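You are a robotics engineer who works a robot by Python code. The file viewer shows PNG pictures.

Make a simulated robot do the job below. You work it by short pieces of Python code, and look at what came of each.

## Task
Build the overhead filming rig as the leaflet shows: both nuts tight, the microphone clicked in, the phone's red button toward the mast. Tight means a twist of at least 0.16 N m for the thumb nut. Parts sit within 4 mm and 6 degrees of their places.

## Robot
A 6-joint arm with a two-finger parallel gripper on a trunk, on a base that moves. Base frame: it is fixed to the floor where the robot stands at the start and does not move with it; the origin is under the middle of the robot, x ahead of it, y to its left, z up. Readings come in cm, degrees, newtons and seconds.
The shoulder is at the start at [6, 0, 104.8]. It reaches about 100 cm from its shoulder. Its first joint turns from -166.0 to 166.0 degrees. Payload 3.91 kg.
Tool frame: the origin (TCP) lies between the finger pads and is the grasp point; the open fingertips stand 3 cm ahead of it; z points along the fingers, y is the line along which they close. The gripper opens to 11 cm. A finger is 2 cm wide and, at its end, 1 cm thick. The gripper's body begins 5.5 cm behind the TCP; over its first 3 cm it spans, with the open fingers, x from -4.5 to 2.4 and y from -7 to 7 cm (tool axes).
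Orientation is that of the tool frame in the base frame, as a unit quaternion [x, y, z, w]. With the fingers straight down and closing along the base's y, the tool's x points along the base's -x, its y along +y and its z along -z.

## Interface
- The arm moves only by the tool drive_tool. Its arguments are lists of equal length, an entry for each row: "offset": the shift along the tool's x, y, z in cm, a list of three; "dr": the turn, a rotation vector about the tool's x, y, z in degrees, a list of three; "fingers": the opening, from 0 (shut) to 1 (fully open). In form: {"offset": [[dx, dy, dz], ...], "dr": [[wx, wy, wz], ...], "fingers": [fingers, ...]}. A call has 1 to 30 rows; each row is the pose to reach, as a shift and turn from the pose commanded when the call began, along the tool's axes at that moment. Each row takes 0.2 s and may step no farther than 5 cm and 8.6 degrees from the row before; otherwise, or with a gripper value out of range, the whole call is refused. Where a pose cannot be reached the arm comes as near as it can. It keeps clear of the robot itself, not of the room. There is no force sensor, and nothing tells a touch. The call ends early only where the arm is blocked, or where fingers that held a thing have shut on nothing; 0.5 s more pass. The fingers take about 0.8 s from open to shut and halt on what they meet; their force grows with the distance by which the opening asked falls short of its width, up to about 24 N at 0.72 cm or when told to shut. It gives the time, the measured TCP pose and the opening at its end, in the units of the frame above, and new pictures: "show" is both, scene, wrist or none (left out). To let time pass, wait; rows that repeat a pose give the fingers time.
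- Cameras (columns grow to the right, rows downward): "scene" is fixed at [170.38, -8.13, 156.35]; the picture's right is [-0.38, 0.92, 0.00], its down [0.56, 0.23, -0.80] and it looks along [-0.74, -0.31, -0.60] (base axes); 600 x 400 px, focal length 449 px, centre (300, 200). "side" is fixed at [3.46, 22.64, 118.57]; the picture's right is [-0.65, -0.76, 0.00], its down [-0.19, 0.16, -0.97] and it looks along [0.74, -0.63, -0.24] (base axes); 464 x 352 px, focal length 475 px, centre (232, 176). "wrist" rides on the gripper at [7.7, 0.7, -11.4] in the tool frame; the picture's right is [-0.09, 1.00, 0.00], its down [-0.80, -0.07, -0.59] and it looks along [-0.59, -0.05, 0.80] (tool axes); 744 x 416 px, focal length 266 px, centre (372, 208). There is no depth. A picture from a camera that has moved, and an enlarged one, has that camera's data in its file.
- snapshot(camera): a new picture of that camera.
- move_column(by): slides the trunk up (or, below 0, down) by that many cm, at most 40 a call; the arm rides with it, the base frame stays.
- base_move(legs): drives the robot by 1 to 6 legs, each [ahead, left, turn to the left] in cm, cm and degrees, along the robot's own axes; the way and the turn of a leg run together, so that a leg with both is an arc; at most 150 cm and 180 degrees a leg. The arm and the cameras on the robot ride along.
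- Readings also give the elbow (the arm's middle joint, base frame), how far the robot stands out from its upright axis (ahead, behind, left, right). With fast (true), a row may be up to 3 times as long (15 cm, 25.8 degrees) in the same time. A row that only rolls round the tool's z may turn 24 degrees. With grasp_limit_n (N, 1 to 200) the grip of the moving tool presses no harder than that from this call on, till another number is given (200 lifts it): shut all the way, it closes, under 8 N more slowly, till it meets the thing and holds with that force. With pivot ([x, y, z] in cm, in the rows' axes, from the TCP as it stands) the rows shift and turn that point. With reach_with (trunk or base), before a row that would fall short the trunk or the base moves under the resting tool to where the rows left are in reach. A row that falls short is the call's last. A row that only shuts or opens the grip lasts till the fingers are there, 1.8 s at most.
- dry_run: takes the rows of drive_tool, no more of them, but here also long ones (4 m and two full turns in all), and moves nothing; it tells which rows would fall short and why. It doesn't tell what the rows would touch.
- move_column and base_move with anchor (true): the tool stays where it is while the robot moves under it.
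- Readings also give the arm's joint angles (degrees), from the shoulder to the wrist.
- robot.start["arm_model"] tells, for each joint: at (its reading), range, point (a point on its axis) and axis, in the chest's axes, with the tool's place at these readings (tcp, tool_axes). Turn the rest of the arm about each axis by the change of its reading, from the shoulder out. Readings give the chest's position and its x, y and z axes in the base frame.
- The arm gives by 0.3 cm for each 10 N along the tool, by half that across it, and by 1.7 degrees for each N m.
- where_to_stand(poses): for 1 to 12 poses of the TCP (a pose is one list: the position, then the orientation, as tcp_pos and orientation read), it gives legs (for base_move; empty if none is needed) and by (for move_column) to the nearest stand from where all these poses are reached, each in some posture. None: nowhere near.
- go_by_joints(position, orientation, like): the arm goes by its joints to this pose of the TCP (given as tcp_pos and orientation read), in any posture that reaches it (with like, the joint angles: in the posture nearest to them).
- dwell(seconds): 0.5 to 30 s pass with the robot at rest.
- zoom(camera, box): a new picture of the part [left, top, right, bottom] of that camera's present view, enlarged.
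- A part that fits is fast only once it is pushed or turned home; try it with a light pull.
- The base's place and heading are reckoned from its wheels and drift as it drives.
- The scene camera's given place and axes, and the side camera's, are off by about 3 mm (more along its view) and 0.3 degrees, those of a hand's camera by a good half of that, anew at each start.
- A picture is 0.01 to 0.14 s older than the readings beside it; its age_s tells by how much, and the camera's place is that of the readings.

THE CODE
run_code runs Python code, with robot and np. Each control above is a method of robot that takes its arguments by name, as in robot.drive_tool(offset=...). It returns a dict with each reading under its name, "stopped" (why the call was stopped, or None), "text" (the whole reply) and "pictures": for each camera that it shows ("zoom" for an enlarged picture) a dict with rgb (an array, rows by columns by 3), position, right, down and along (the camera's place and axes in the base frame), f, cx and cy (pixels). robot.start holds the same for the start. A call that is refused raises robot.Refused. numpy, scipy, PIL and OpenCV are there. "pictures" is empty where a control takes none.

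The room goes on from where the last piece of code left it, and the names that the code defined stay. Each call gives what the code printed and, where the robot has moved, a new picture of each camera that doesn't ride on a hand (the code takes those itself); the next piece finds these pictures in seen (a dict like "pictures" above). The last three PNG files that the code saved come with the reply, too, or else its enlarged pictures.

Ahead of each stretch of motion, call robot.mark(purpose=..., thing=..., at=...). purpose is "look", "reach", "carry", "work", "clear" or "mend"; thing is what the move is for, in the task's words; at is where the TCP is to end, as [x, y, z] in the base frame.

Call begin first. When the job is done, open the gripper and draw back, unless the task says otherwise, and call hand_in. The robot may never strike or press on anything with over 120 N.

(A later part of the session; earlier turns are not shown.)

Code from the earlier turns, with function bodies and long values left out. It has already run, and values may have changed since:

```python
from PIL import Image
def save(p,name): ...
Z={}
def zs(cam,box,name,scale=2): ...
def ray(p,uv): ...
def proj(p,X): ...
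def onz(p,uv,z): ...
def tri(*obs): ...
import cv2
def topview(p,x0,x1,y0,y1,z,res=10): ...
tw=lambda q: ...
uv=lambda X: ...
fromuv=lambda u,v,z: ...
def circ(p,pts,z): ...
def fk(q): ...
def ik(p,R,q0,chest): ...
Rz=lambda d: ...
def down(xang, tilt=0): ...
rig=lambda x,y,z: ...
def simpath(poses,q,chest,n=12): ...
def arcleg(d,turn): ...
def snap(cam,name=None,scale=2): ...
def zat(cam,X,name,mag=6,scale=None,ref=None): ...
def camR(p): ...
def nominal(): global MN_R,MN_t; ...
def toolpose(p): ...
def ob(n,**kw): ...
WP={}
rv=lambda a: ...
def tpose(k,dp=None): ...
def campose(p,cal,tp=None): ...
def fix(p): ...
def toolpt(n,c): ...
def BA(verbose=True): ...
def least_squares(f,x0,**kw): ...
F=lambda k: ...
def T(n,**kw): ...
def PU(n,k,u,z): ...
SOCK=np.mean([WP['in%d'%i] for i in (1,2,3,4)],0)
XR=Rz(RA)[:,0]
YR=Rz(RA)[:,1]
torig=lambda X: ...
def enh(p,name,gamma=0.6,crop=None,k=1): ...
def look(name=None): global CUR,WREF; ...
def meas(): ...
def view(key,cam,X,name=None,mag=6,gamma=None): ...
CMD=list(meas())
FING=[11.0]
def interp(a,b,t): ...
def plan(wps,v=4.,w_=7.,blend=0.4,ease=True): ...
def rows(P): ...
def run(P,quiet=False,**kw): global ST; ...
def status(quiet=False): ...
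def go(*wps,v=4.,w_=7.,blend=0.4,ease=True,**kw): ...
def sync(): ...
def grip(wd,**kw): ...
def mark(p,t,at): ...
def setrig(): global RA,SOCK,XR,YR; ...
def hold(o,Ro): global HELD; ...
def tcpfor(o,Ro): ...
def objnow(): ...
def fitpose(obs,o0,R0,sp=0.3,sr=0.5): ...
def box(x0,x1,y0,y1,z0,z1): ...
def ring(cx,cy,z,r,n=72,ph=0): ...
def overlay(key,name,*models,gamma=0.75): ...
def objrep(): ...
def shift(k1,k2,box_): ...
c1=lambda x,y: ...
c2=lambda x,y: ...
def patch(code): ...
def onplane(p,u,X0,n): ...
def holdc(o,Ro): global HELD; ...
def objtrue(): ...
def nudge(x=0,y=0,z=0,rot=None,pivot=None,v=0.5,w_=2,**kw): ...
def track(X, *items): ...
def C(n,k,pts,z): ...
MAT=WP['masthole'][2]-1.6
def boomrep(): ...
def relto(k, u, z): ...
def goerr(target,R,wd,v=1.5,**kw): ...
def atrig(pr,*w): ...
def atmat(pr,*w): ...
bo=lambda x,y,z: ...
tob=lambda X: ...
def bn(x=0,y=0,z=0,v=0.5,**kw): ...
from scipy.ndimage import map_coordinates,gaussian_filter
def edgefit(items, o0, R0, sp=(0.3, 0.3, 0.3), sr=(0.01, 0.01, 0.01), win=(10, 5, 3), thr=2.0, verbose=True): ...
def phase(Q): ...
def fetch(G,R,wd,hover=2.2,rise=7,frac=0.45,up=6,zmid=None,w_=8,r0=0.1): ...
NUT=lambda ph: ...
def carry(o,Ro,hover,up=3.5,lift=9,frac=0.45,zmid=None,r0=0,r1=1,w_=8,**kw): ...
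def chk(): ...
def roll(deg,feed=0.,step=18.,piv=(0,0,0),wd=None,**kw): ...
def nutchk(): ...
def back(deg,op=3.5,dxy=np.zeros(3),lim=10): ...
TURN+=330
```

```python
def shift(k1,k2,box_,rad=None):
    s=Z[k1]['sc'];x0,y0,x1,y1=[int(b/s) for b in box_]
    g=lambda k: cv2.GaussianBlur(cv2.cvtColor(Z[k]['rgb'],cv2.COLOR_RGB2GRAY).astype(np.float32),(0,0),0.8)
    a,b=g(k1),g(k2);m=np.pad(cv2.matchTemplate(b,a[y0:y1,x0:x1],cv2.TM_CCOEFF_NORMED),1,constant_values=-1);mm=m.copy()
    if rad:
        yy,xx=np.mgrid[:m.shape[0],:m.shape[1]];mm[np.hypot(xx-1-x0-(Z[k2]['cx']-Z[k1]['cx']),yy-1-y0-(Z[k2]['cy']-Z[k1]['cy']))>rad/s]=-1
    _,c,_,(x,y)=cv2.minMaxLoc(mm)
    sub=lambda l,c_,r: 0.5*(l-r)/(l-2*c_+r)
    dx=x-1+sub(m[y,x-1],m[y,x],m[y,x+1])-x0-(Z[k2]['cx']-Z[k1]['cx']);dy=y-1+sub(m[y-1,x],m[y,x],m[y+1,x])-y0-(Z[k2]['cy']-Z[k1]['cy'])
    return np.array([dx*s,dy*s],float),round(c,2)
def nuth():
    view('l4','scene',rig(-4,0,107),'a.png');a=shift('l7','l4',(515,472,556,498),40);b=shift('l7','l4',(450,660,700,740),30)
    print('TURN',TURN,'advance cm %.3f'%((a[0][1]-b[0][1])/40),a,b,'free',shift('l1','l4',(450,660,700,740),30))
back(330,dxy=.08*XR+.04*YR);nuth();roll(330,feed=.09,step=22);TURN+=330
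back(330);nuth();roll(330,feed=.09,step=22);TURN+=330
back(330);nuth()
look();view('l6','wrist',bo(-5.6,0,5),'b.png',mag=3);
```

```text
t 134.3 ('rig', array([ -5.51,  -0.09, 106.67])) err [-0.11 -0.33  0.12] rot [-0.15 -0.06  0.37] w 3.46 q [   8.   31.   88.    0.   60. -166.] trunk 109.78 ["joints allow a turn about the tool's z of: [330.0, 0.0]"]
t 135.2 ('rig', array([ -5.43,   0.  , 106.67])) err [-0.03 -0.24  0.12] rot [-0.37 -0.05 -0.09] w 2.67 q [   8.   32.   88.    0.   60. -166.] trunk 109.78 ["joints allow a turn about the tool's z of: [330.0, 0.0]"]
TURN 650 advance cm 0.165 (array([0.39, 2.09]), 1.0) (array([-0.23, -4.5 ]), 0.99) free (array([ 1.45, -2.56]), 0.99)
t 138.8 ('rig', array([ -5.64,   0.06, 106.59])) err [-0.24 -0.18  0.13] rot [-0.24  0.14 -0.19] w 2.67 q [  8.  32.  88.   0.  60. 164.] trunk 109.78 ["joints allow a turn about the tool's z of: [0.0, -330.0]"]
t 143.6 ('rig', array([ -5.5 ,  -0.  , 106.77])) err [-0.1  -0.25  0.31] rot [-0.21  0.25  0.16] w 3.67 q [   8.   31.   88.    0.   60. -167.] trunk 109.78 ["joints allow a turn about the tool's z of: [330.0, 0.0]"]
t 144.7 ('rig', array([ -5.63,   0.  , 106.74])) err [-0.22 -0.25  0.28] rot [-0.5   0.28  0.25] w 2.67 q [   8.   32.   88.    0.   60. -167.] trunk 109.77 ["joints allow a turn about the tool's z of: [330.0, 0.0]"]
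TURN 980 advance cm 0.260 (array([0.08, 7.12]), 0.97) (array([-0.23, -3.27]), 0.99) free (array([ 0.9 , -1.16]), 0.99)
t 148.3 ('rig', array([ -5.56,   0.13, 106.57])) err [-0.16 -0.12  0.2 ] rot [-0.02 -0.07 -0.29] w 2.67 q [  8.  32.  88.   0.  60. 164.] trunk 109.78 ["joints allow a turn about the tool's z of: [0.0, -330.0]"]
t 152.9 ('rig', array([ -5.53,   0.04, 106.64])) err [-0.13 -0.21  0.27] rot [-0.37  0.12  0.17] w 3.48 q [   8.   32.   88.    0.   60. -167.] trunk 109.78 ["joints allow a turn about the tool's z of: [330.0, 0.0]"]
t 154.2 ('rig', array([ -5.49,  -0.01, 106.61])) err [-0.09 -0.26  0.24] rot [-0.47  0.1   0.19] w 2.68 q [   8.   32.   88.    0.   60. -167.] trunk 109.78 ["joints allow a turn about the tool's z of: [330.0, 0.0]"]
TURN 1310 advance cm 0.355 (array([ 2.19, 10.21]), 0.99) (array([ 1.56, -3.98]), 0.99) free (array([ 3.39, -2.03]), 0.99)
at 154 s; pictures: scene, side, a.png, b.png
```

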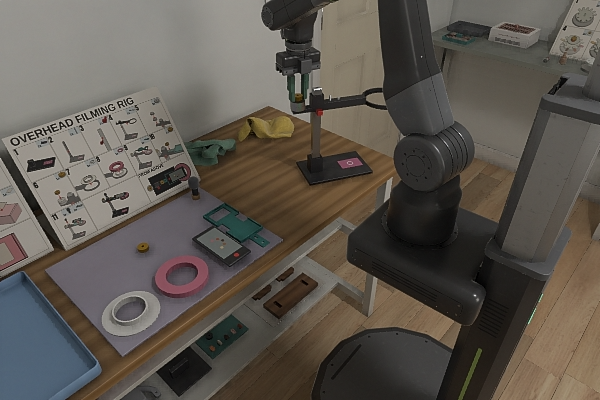

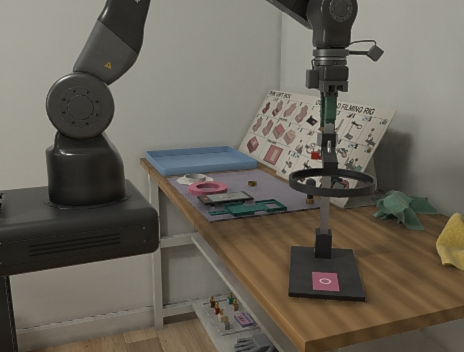

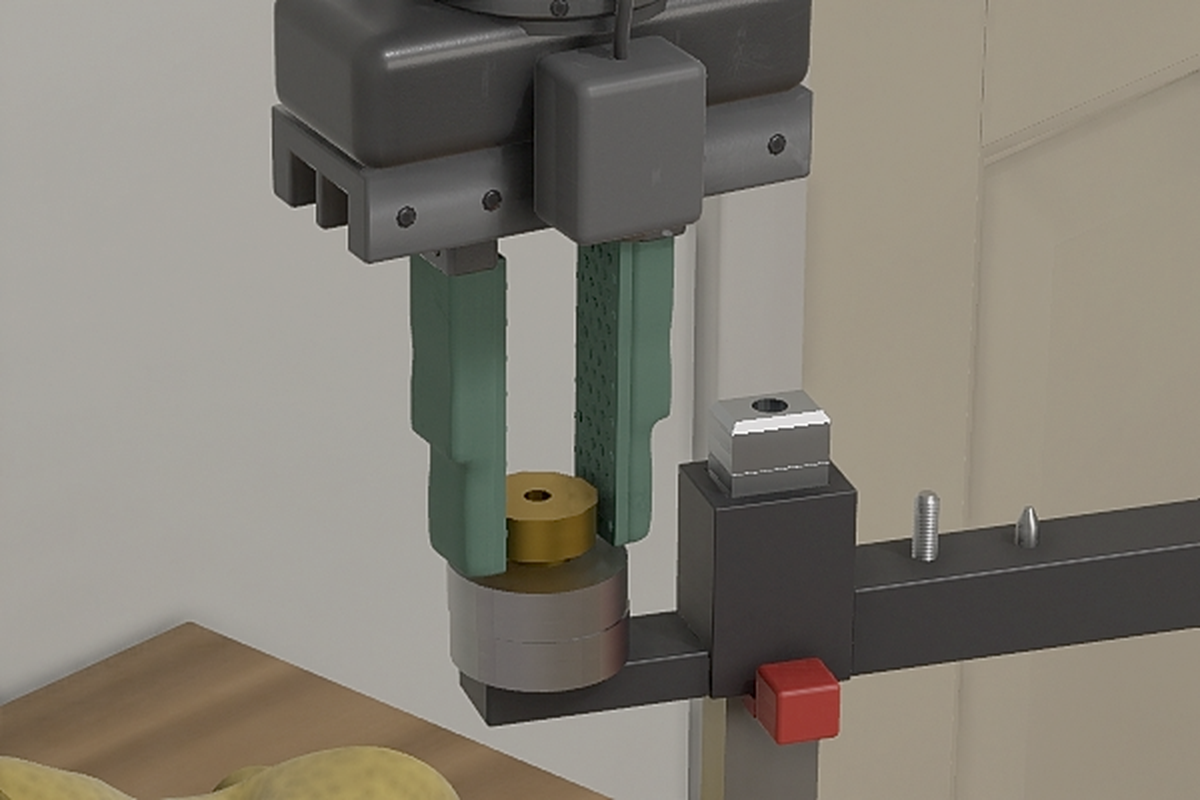

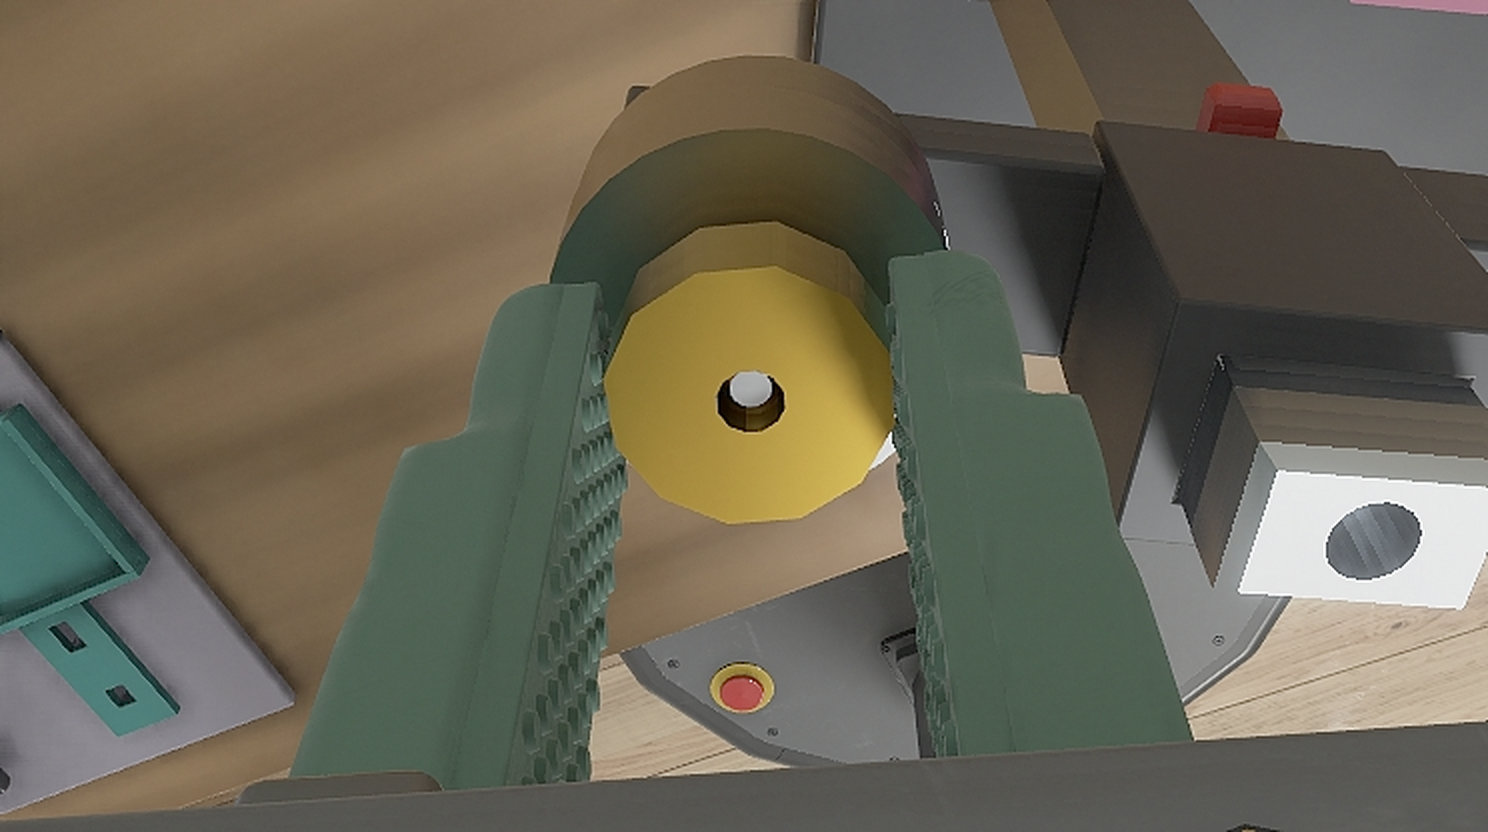

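```python
def baseshift():
    view('a11','scene',SOCK+[0,0,3]);view('bs','side',WP['target']+[0,0,1])
    s=shift('bs0','bs',(430,400,730,640),80)[0];s2=shift('a8','a11',(490,525,700,560),60)[0];return s,s2
look();view('bs0','side',WP['target']+[0,0,1],'c.png')
def nutphase(name=None,zt=1.85):
    t,Rt=tpose(CUR);X0=t+Rt@[0,0,zt];view('np','wrist',X0,name,mag=4);best=None
    p=dict(F('np'),sc=1);im=np.stack([gaussian_filter(p['rgb'][...,c].astype(float),1) for c in range(3)])
    Ro=Rt@np.diag([1,-1,-1.])
    X1,_=edgefit([('np',ring(0,0,0,.32,24))],X0,Ro,sp=(.3,.3,.01),win=(14,8,3),verbose=False)
    th=np.radians(np.arange(0,360,1.5));th=th[np.abs(np.cos(th))>.45];rr=np.arange(1.27,1.48,.005)
    Pn=X1+(rr[None,:,None]*np.stack([np.cos(th),np.sin(th),0*th],-1)[:,None])@Ro.T;Q=proj(p,Pn)
    g=np.linalg.norm(np.gradient(np.stack([map_coordinates(im[c],[Q[...,1]-.5,Q[...,0]-.5],order=3) for c in range(3)]),axis=2),axis=0);r=rr[g.argmax(1)]
    A=np.c_[np.ones_like(th),np.cos(th),np.sin(th),np.cos(12*th),np.sin(12*th)];s=np.linalg.lstsq(A,r,rcond=None)[0]
    ph=(np.degrees(np.arctan2(s[4],s[3]))/12)%30-15
    return round(ph,1),round(float(np.hypot(s[3],s[4])),3),Rt.T@(X1-t)
def tight(name='b.png',zt=1.85):
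    look();ph=nutphase(name,zt);view('k4','side',rig(4,0,101));b=baseshift();h=shift('k2','k4',(510,540,770,640),120)[0]
    print('  TURN',TURN,'nut lag deg',ph,'bar end px',h,'base px',*b);return ph[0],h[0],b[0][0]
tight()
roll(270,feed=.12,step=22);TURN+=270;p_,h_,b_=tight()
if abs(p_)<2 and abs(b_)<2:
    roll(60,feed=.02,step=15);TURN+=60;p_,h_,b_=tight()
```

```text
TURN 1310 nut lag deg (np.float64(0.7), 0.012, array([0.15, 0.  , 1.85])) bar end px [-29.3   -6.27] base px [0.   0.01] [-0.29 -0.31]
t 157.4 ('rig', array([ -5.51,   0.07, 106.55])) err [-0.11 -0.18  0.3 ] rot [-0.35  0.03 -0.06] w 2.72 q [  8.  32.  88.   0.  60. 104.] trunk 109.77 ["joints allow a turn about the tool's z of: [60.0, -270.0]"]
  TURN 1580 nut lag deg (np.float64(-4.7), 0.013, array([-0.14, -0.01,  1.85])) bar end px [-39.68  -0.76] base px [-0.    0.02] [-0.31 -0.29]
at 157 s; pictures: scene, side, c.png, b.png
```

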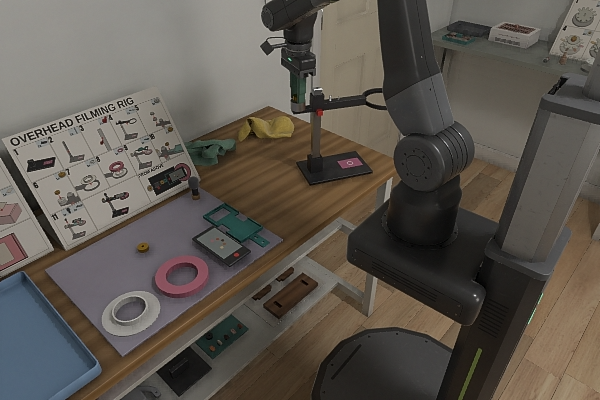

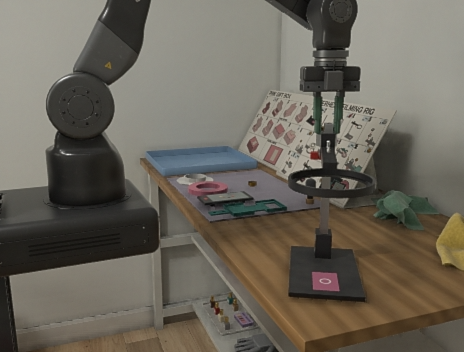

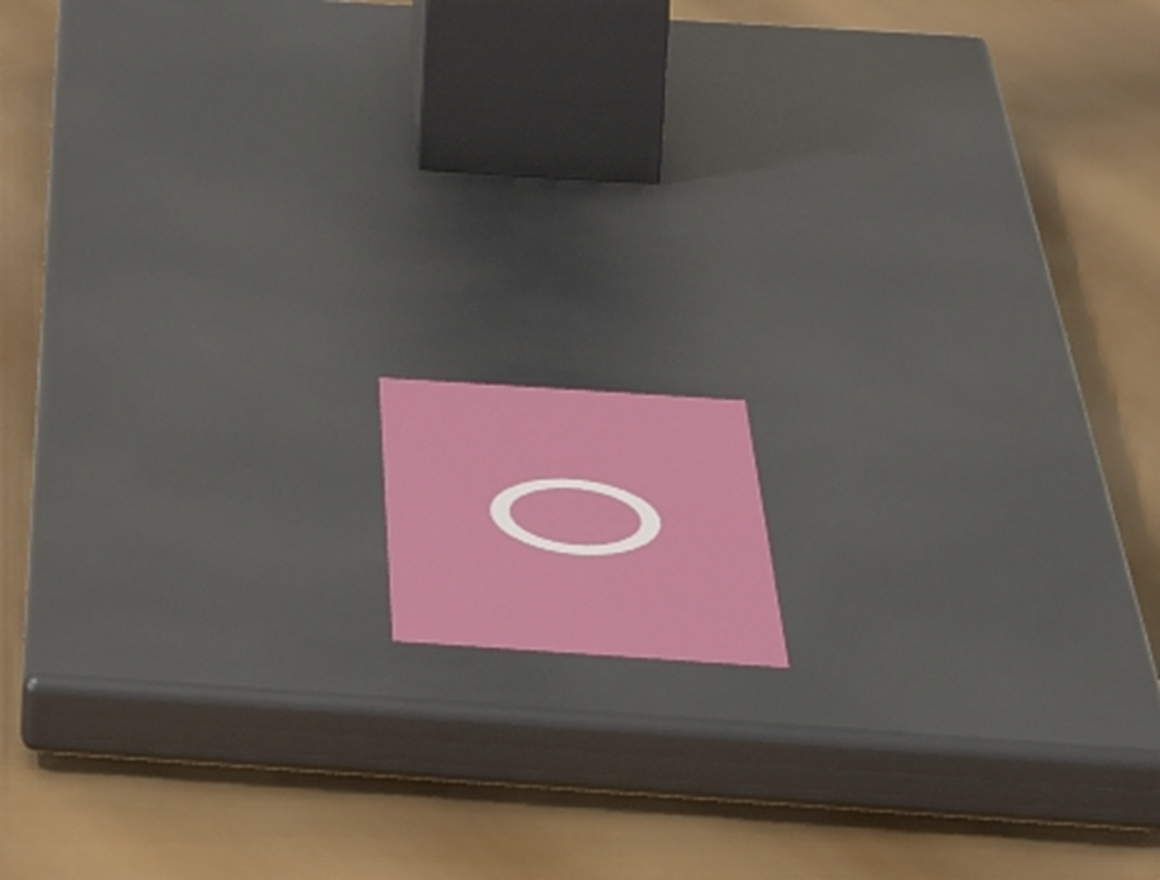

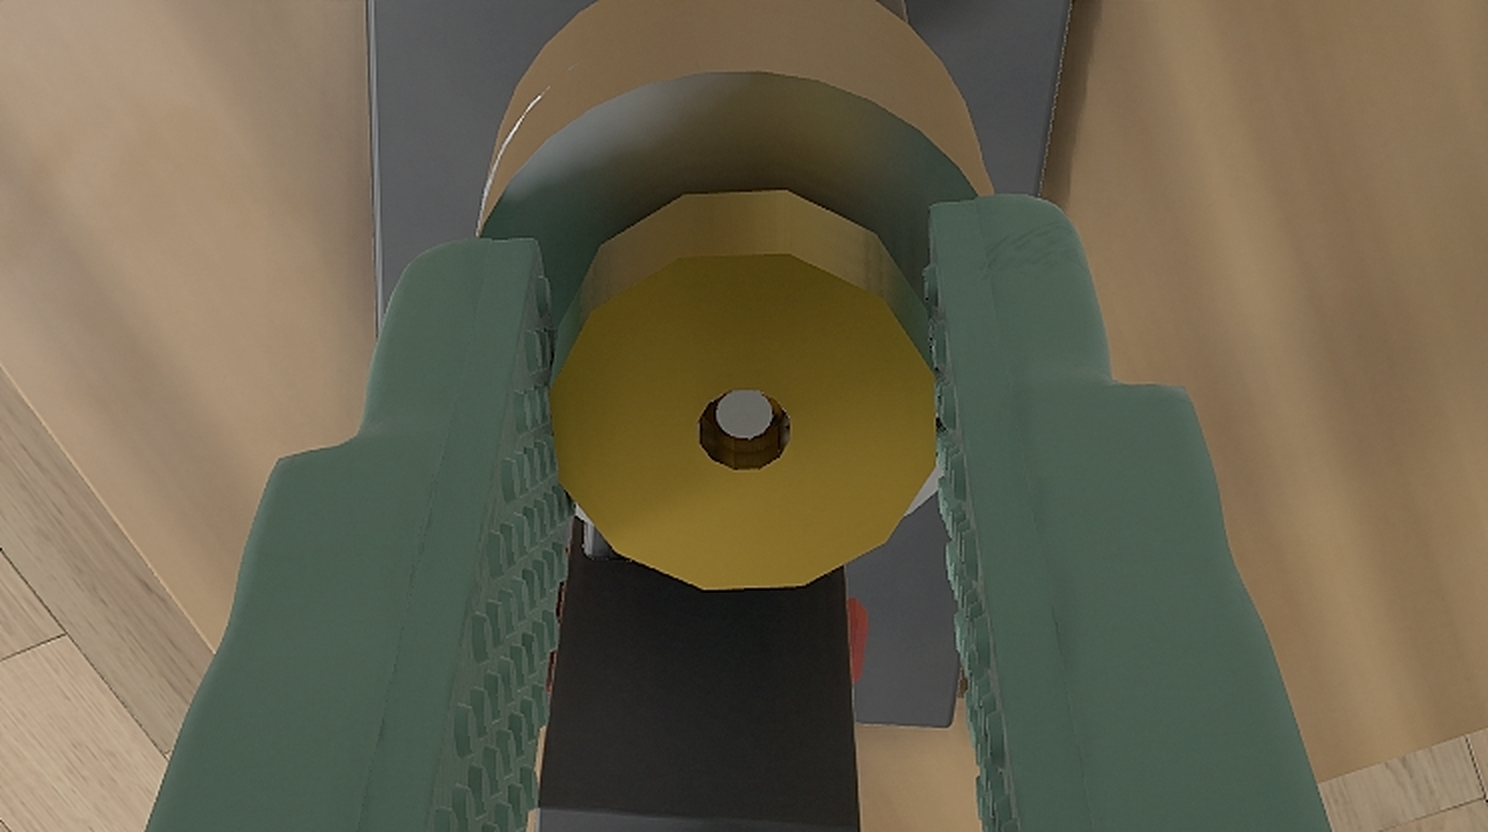

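```python
Z['l9']=Z['l4']
view('l4','scene',rig(-4,0,107));view('l5','side',rig(-5.4,0,104));view('l10','wrist',bo(-5.6,0,4.9),'c.png')
enh(Z['l4'],'a.png',.7,(420,440,680,700),3);enh(Z['l9'],'t.png',.7,(420,440,680,700),3)
im=Image.new('RGB',(1560,780));im.paste(Image.open('t.png'),(0,0));im.paste(Image.open('a.png'),(780,0));im.save('a.png')
import os;os.remove('t.png')
enh(Z['l5'],'b.png',.7,(380,320,780,620),3)
```

```text
at 157 s; pictures: c.png, a.png, b.png
```

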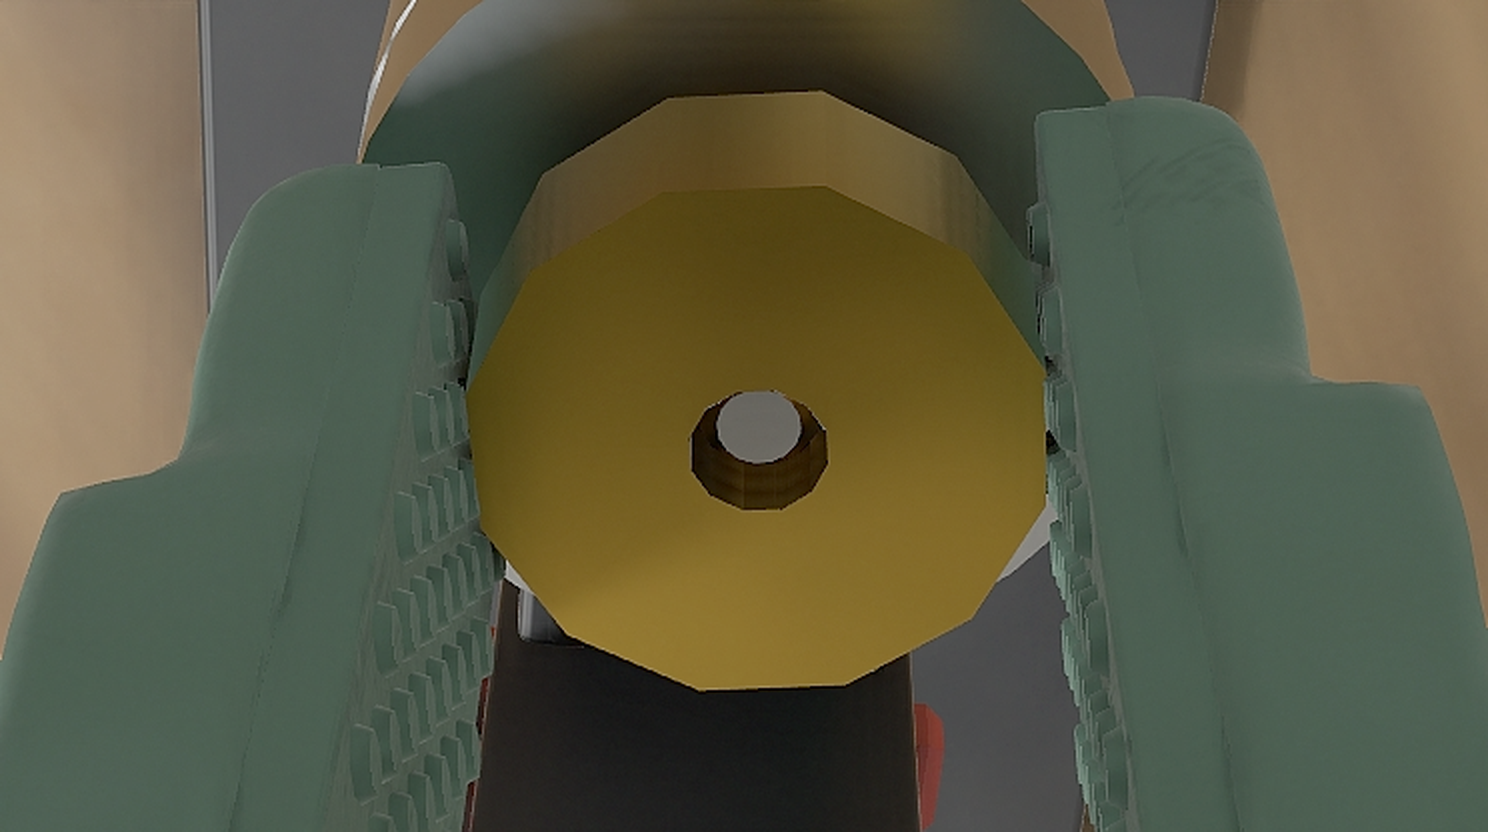

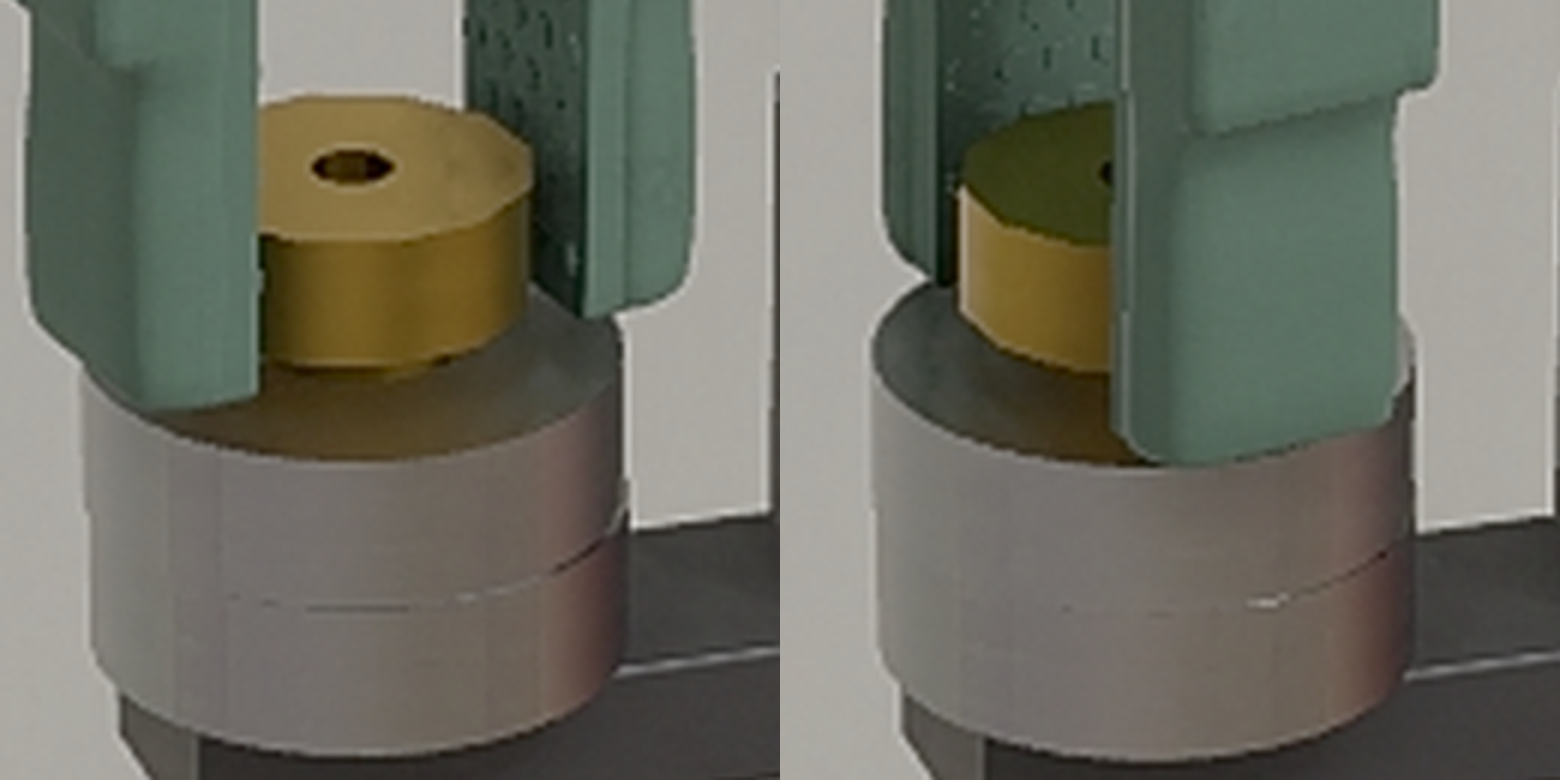

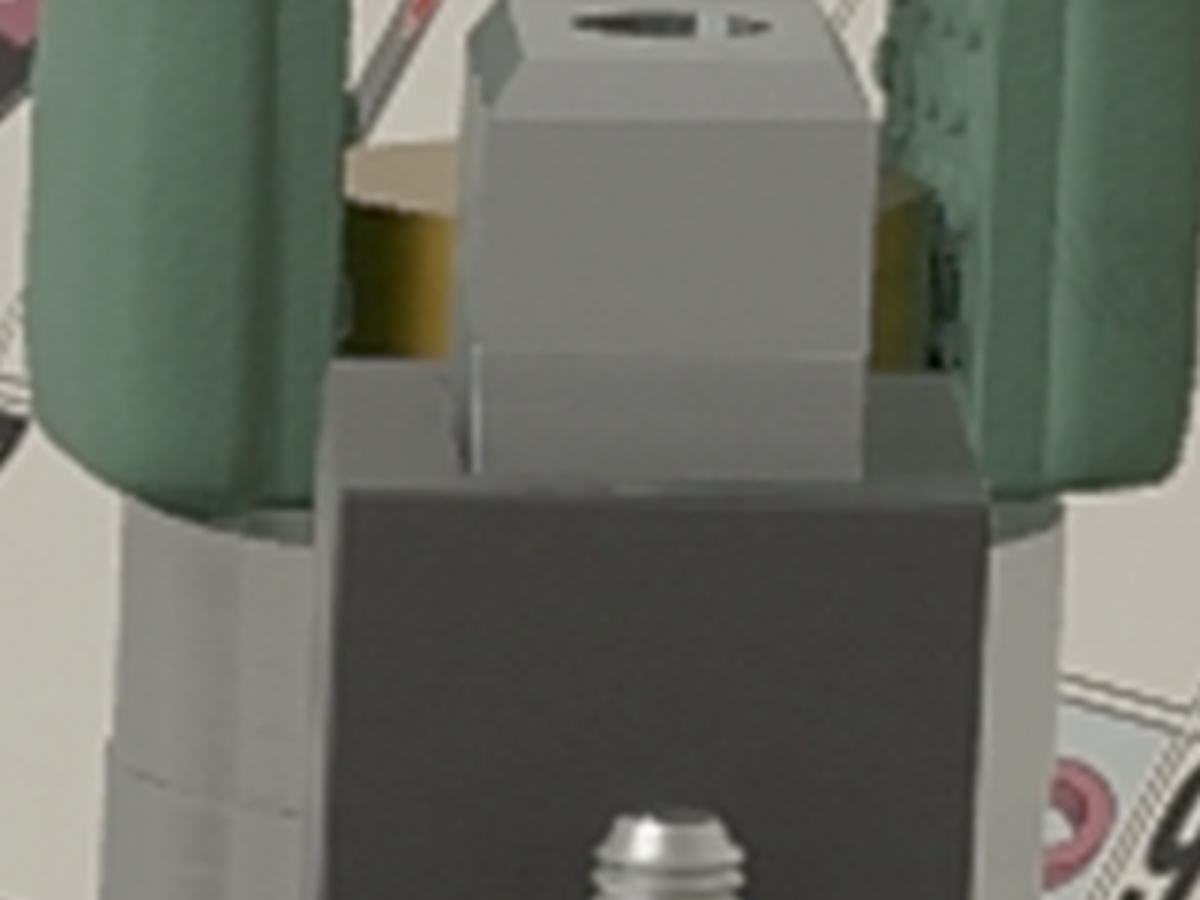

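```python
grip(0,grasp_limit_n=18);tight()
roll(12,step=4);TURN+=12;p_,h_,b_=tight()
```

```text
t 158.0 ('rig', array([ -5.33,   0.04, 106.65])) err [ 0.07 -0.21  0.4 ] rot [-0.22 -0.12 -0.01] w 2.67 q [  8.  32.  88.   0.  60. 104.] trunk 109.78 ["joints allow a turn about the tool's z of: [60.0, -270.0]"]
  TURN 1580 nut lag deg (np.float64(-3.5), 0.015, array([-0.14, -0.01,  1.85])) bar end px [-34.83   2.25] base px [-0.    0.01] [-0.31 -0.29]
t 159.1 ('rig', array([ -5.49,   0.15, 106.32])) err [-0.09 -0.1   0.07] rot [-0.23 -0.13  0.75] w 2.67 q [  8.  32.  88.   0.  60. 115.] trunk 109.78 ["joints allow a turn about the tool's z of: [50.0, -280.0]"]
  TURN 1592 nut lag deg (np.float64(2.6), 0.017, array([-0.13, -0.02,  1.85])) bar end px [-48.3   -3.44] base px [-0.02  0.01] [-0.28 -0.3 ]
at 159 s; pictures: scene, side, b.png
```

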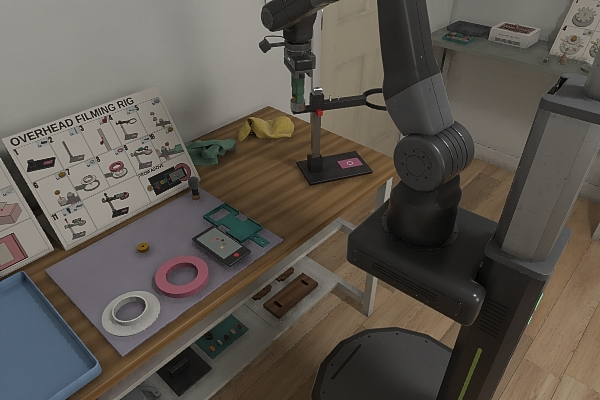

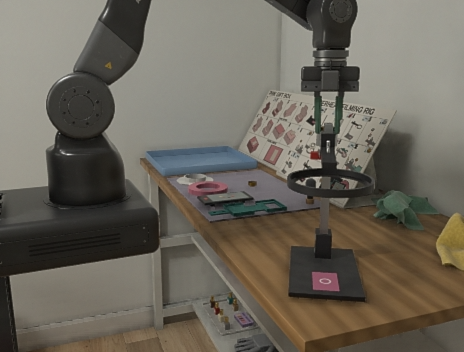

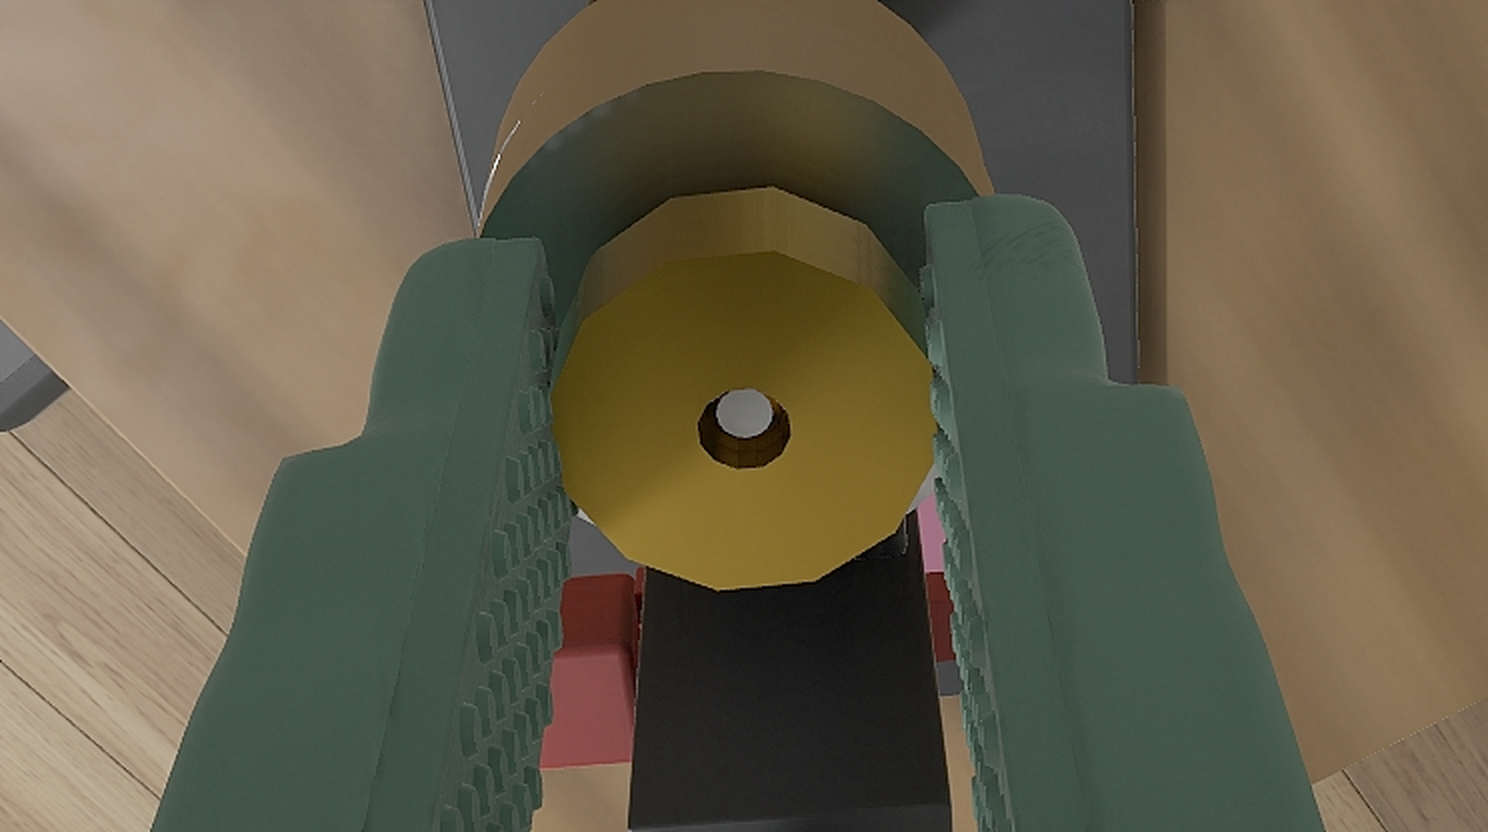

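```python
roll(8,step=4);TURN+=8;p_,h_,b_=tight()
```

```text
t 160.0 ('rig', array([ -5.45,   0.05, 106.49])) err [-0.04 -0.2   0.24] rot [-0.17  0.14  0.3 ] w 2.7 q [  8.  32.  88.   0.  60. 123.] trunk 109.78 ["joints allow a turn about the tool's z of: [40.0, -290.0]"]
  TURN 1600 nut lag deg (np.float64(9.1), 0.021, array([-0.05, -0.01,  1.85])) bar end px [-47.03  -1.47] base px [-0.01  0.02] [-0.29 -0.29]
at 160 s; pictures: scene, side, b.png
```

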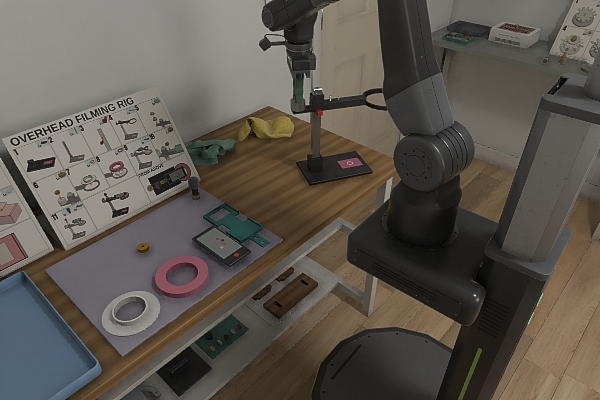

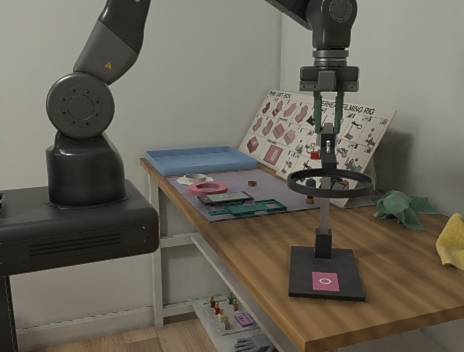

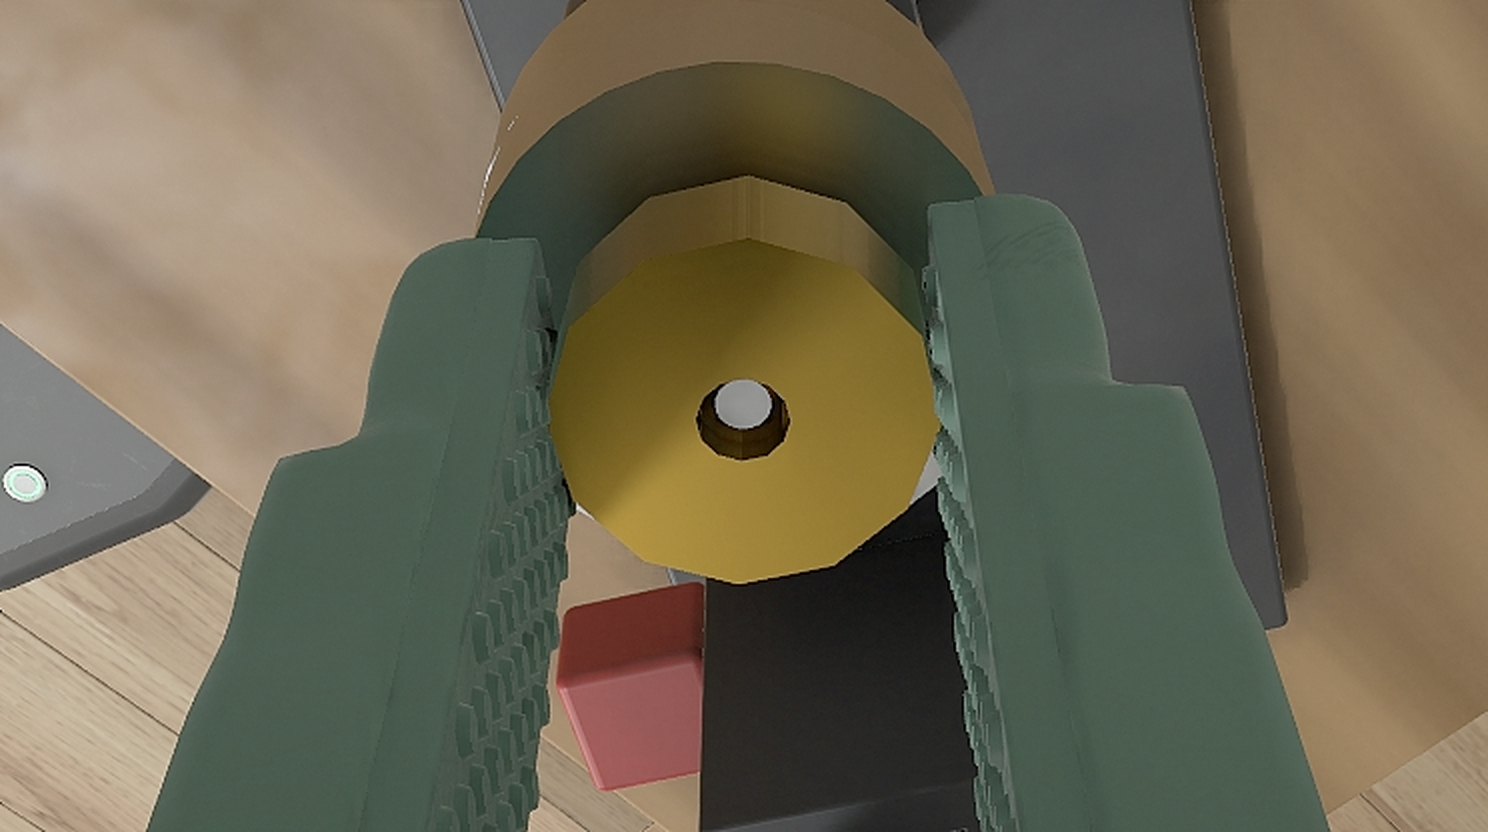

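```python
WC=C('collar out','s4',[(505,445),(775,243),(925,355),(660,563)],MAT+1.8)
WC2=C('white out','s4',[(381,535),(830,190),(1078,375),(630,726)],MAT+.25)
print(np.degrees(np.arctan2(CMD[1][1,0],CMD[1][0,0])))
mark('clear','thumb nut',CMD[0]+[0,0,5]);grip(3.6,grasp_limit_n=200)
Rd=down(0);Gd=np.r_[WC[:2],MAT+0.5+3]
mark('reach','diffuser ring',Gd)
fetch(Gd,Rd,8.6,hover=2.4,zmid=104,rise=6,r0=0.03)
Z['r0']=look('a.png');view('r1','scene',WC,'b.png');view('r2','side',WC);view('r3','side',rig(21,0,101),'c.png',mag=4.5);view('k4','side',rig(4,0,101));print(shift('k2','k4',(510,540,770,640),120),shift('k2','k4',(480,90,680,300),60))
```

```text
collar out uv [142.6  -18.39  80.42] rig [-56.55 -39.17  80.42] dia 7.17 err 0.00
white out uv [142.51 -18.61  78.87] rig [-56.58 -38.93  78.87] dia 12.03 err 0.00
-59.96724021932636
t 160.7 ('rig', array([ -5.53,   0.06, 106.48])) err [-0.13 -0.19  0.23] rot [-0.33  0.1  -0.27] w 3.63 q [  8.  32.  88.   0.  60. 124.] trunk 109.78 ["joints allow a turn about the tool's z of: [40.0, -290.0]"]
22 rows
t 166.3 ('uv', array([142.51, -18.5 ,  84.7 ])) err [0.21 0.04 0.41] rot [ 0.19  0.01 -0.26] w 8.69 q [-58.  68.  59.   0.  53. 130.] trunk 109.83 ["joints allow a turn about the tool's z of: [40.0, -300.0]"]
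(array([-34.82,  -8.18]), 0.97) (array([-9.13, -1.65]), 0.99)
at 166 s; pictures: scene, side, a.png, b.png, c.png
```

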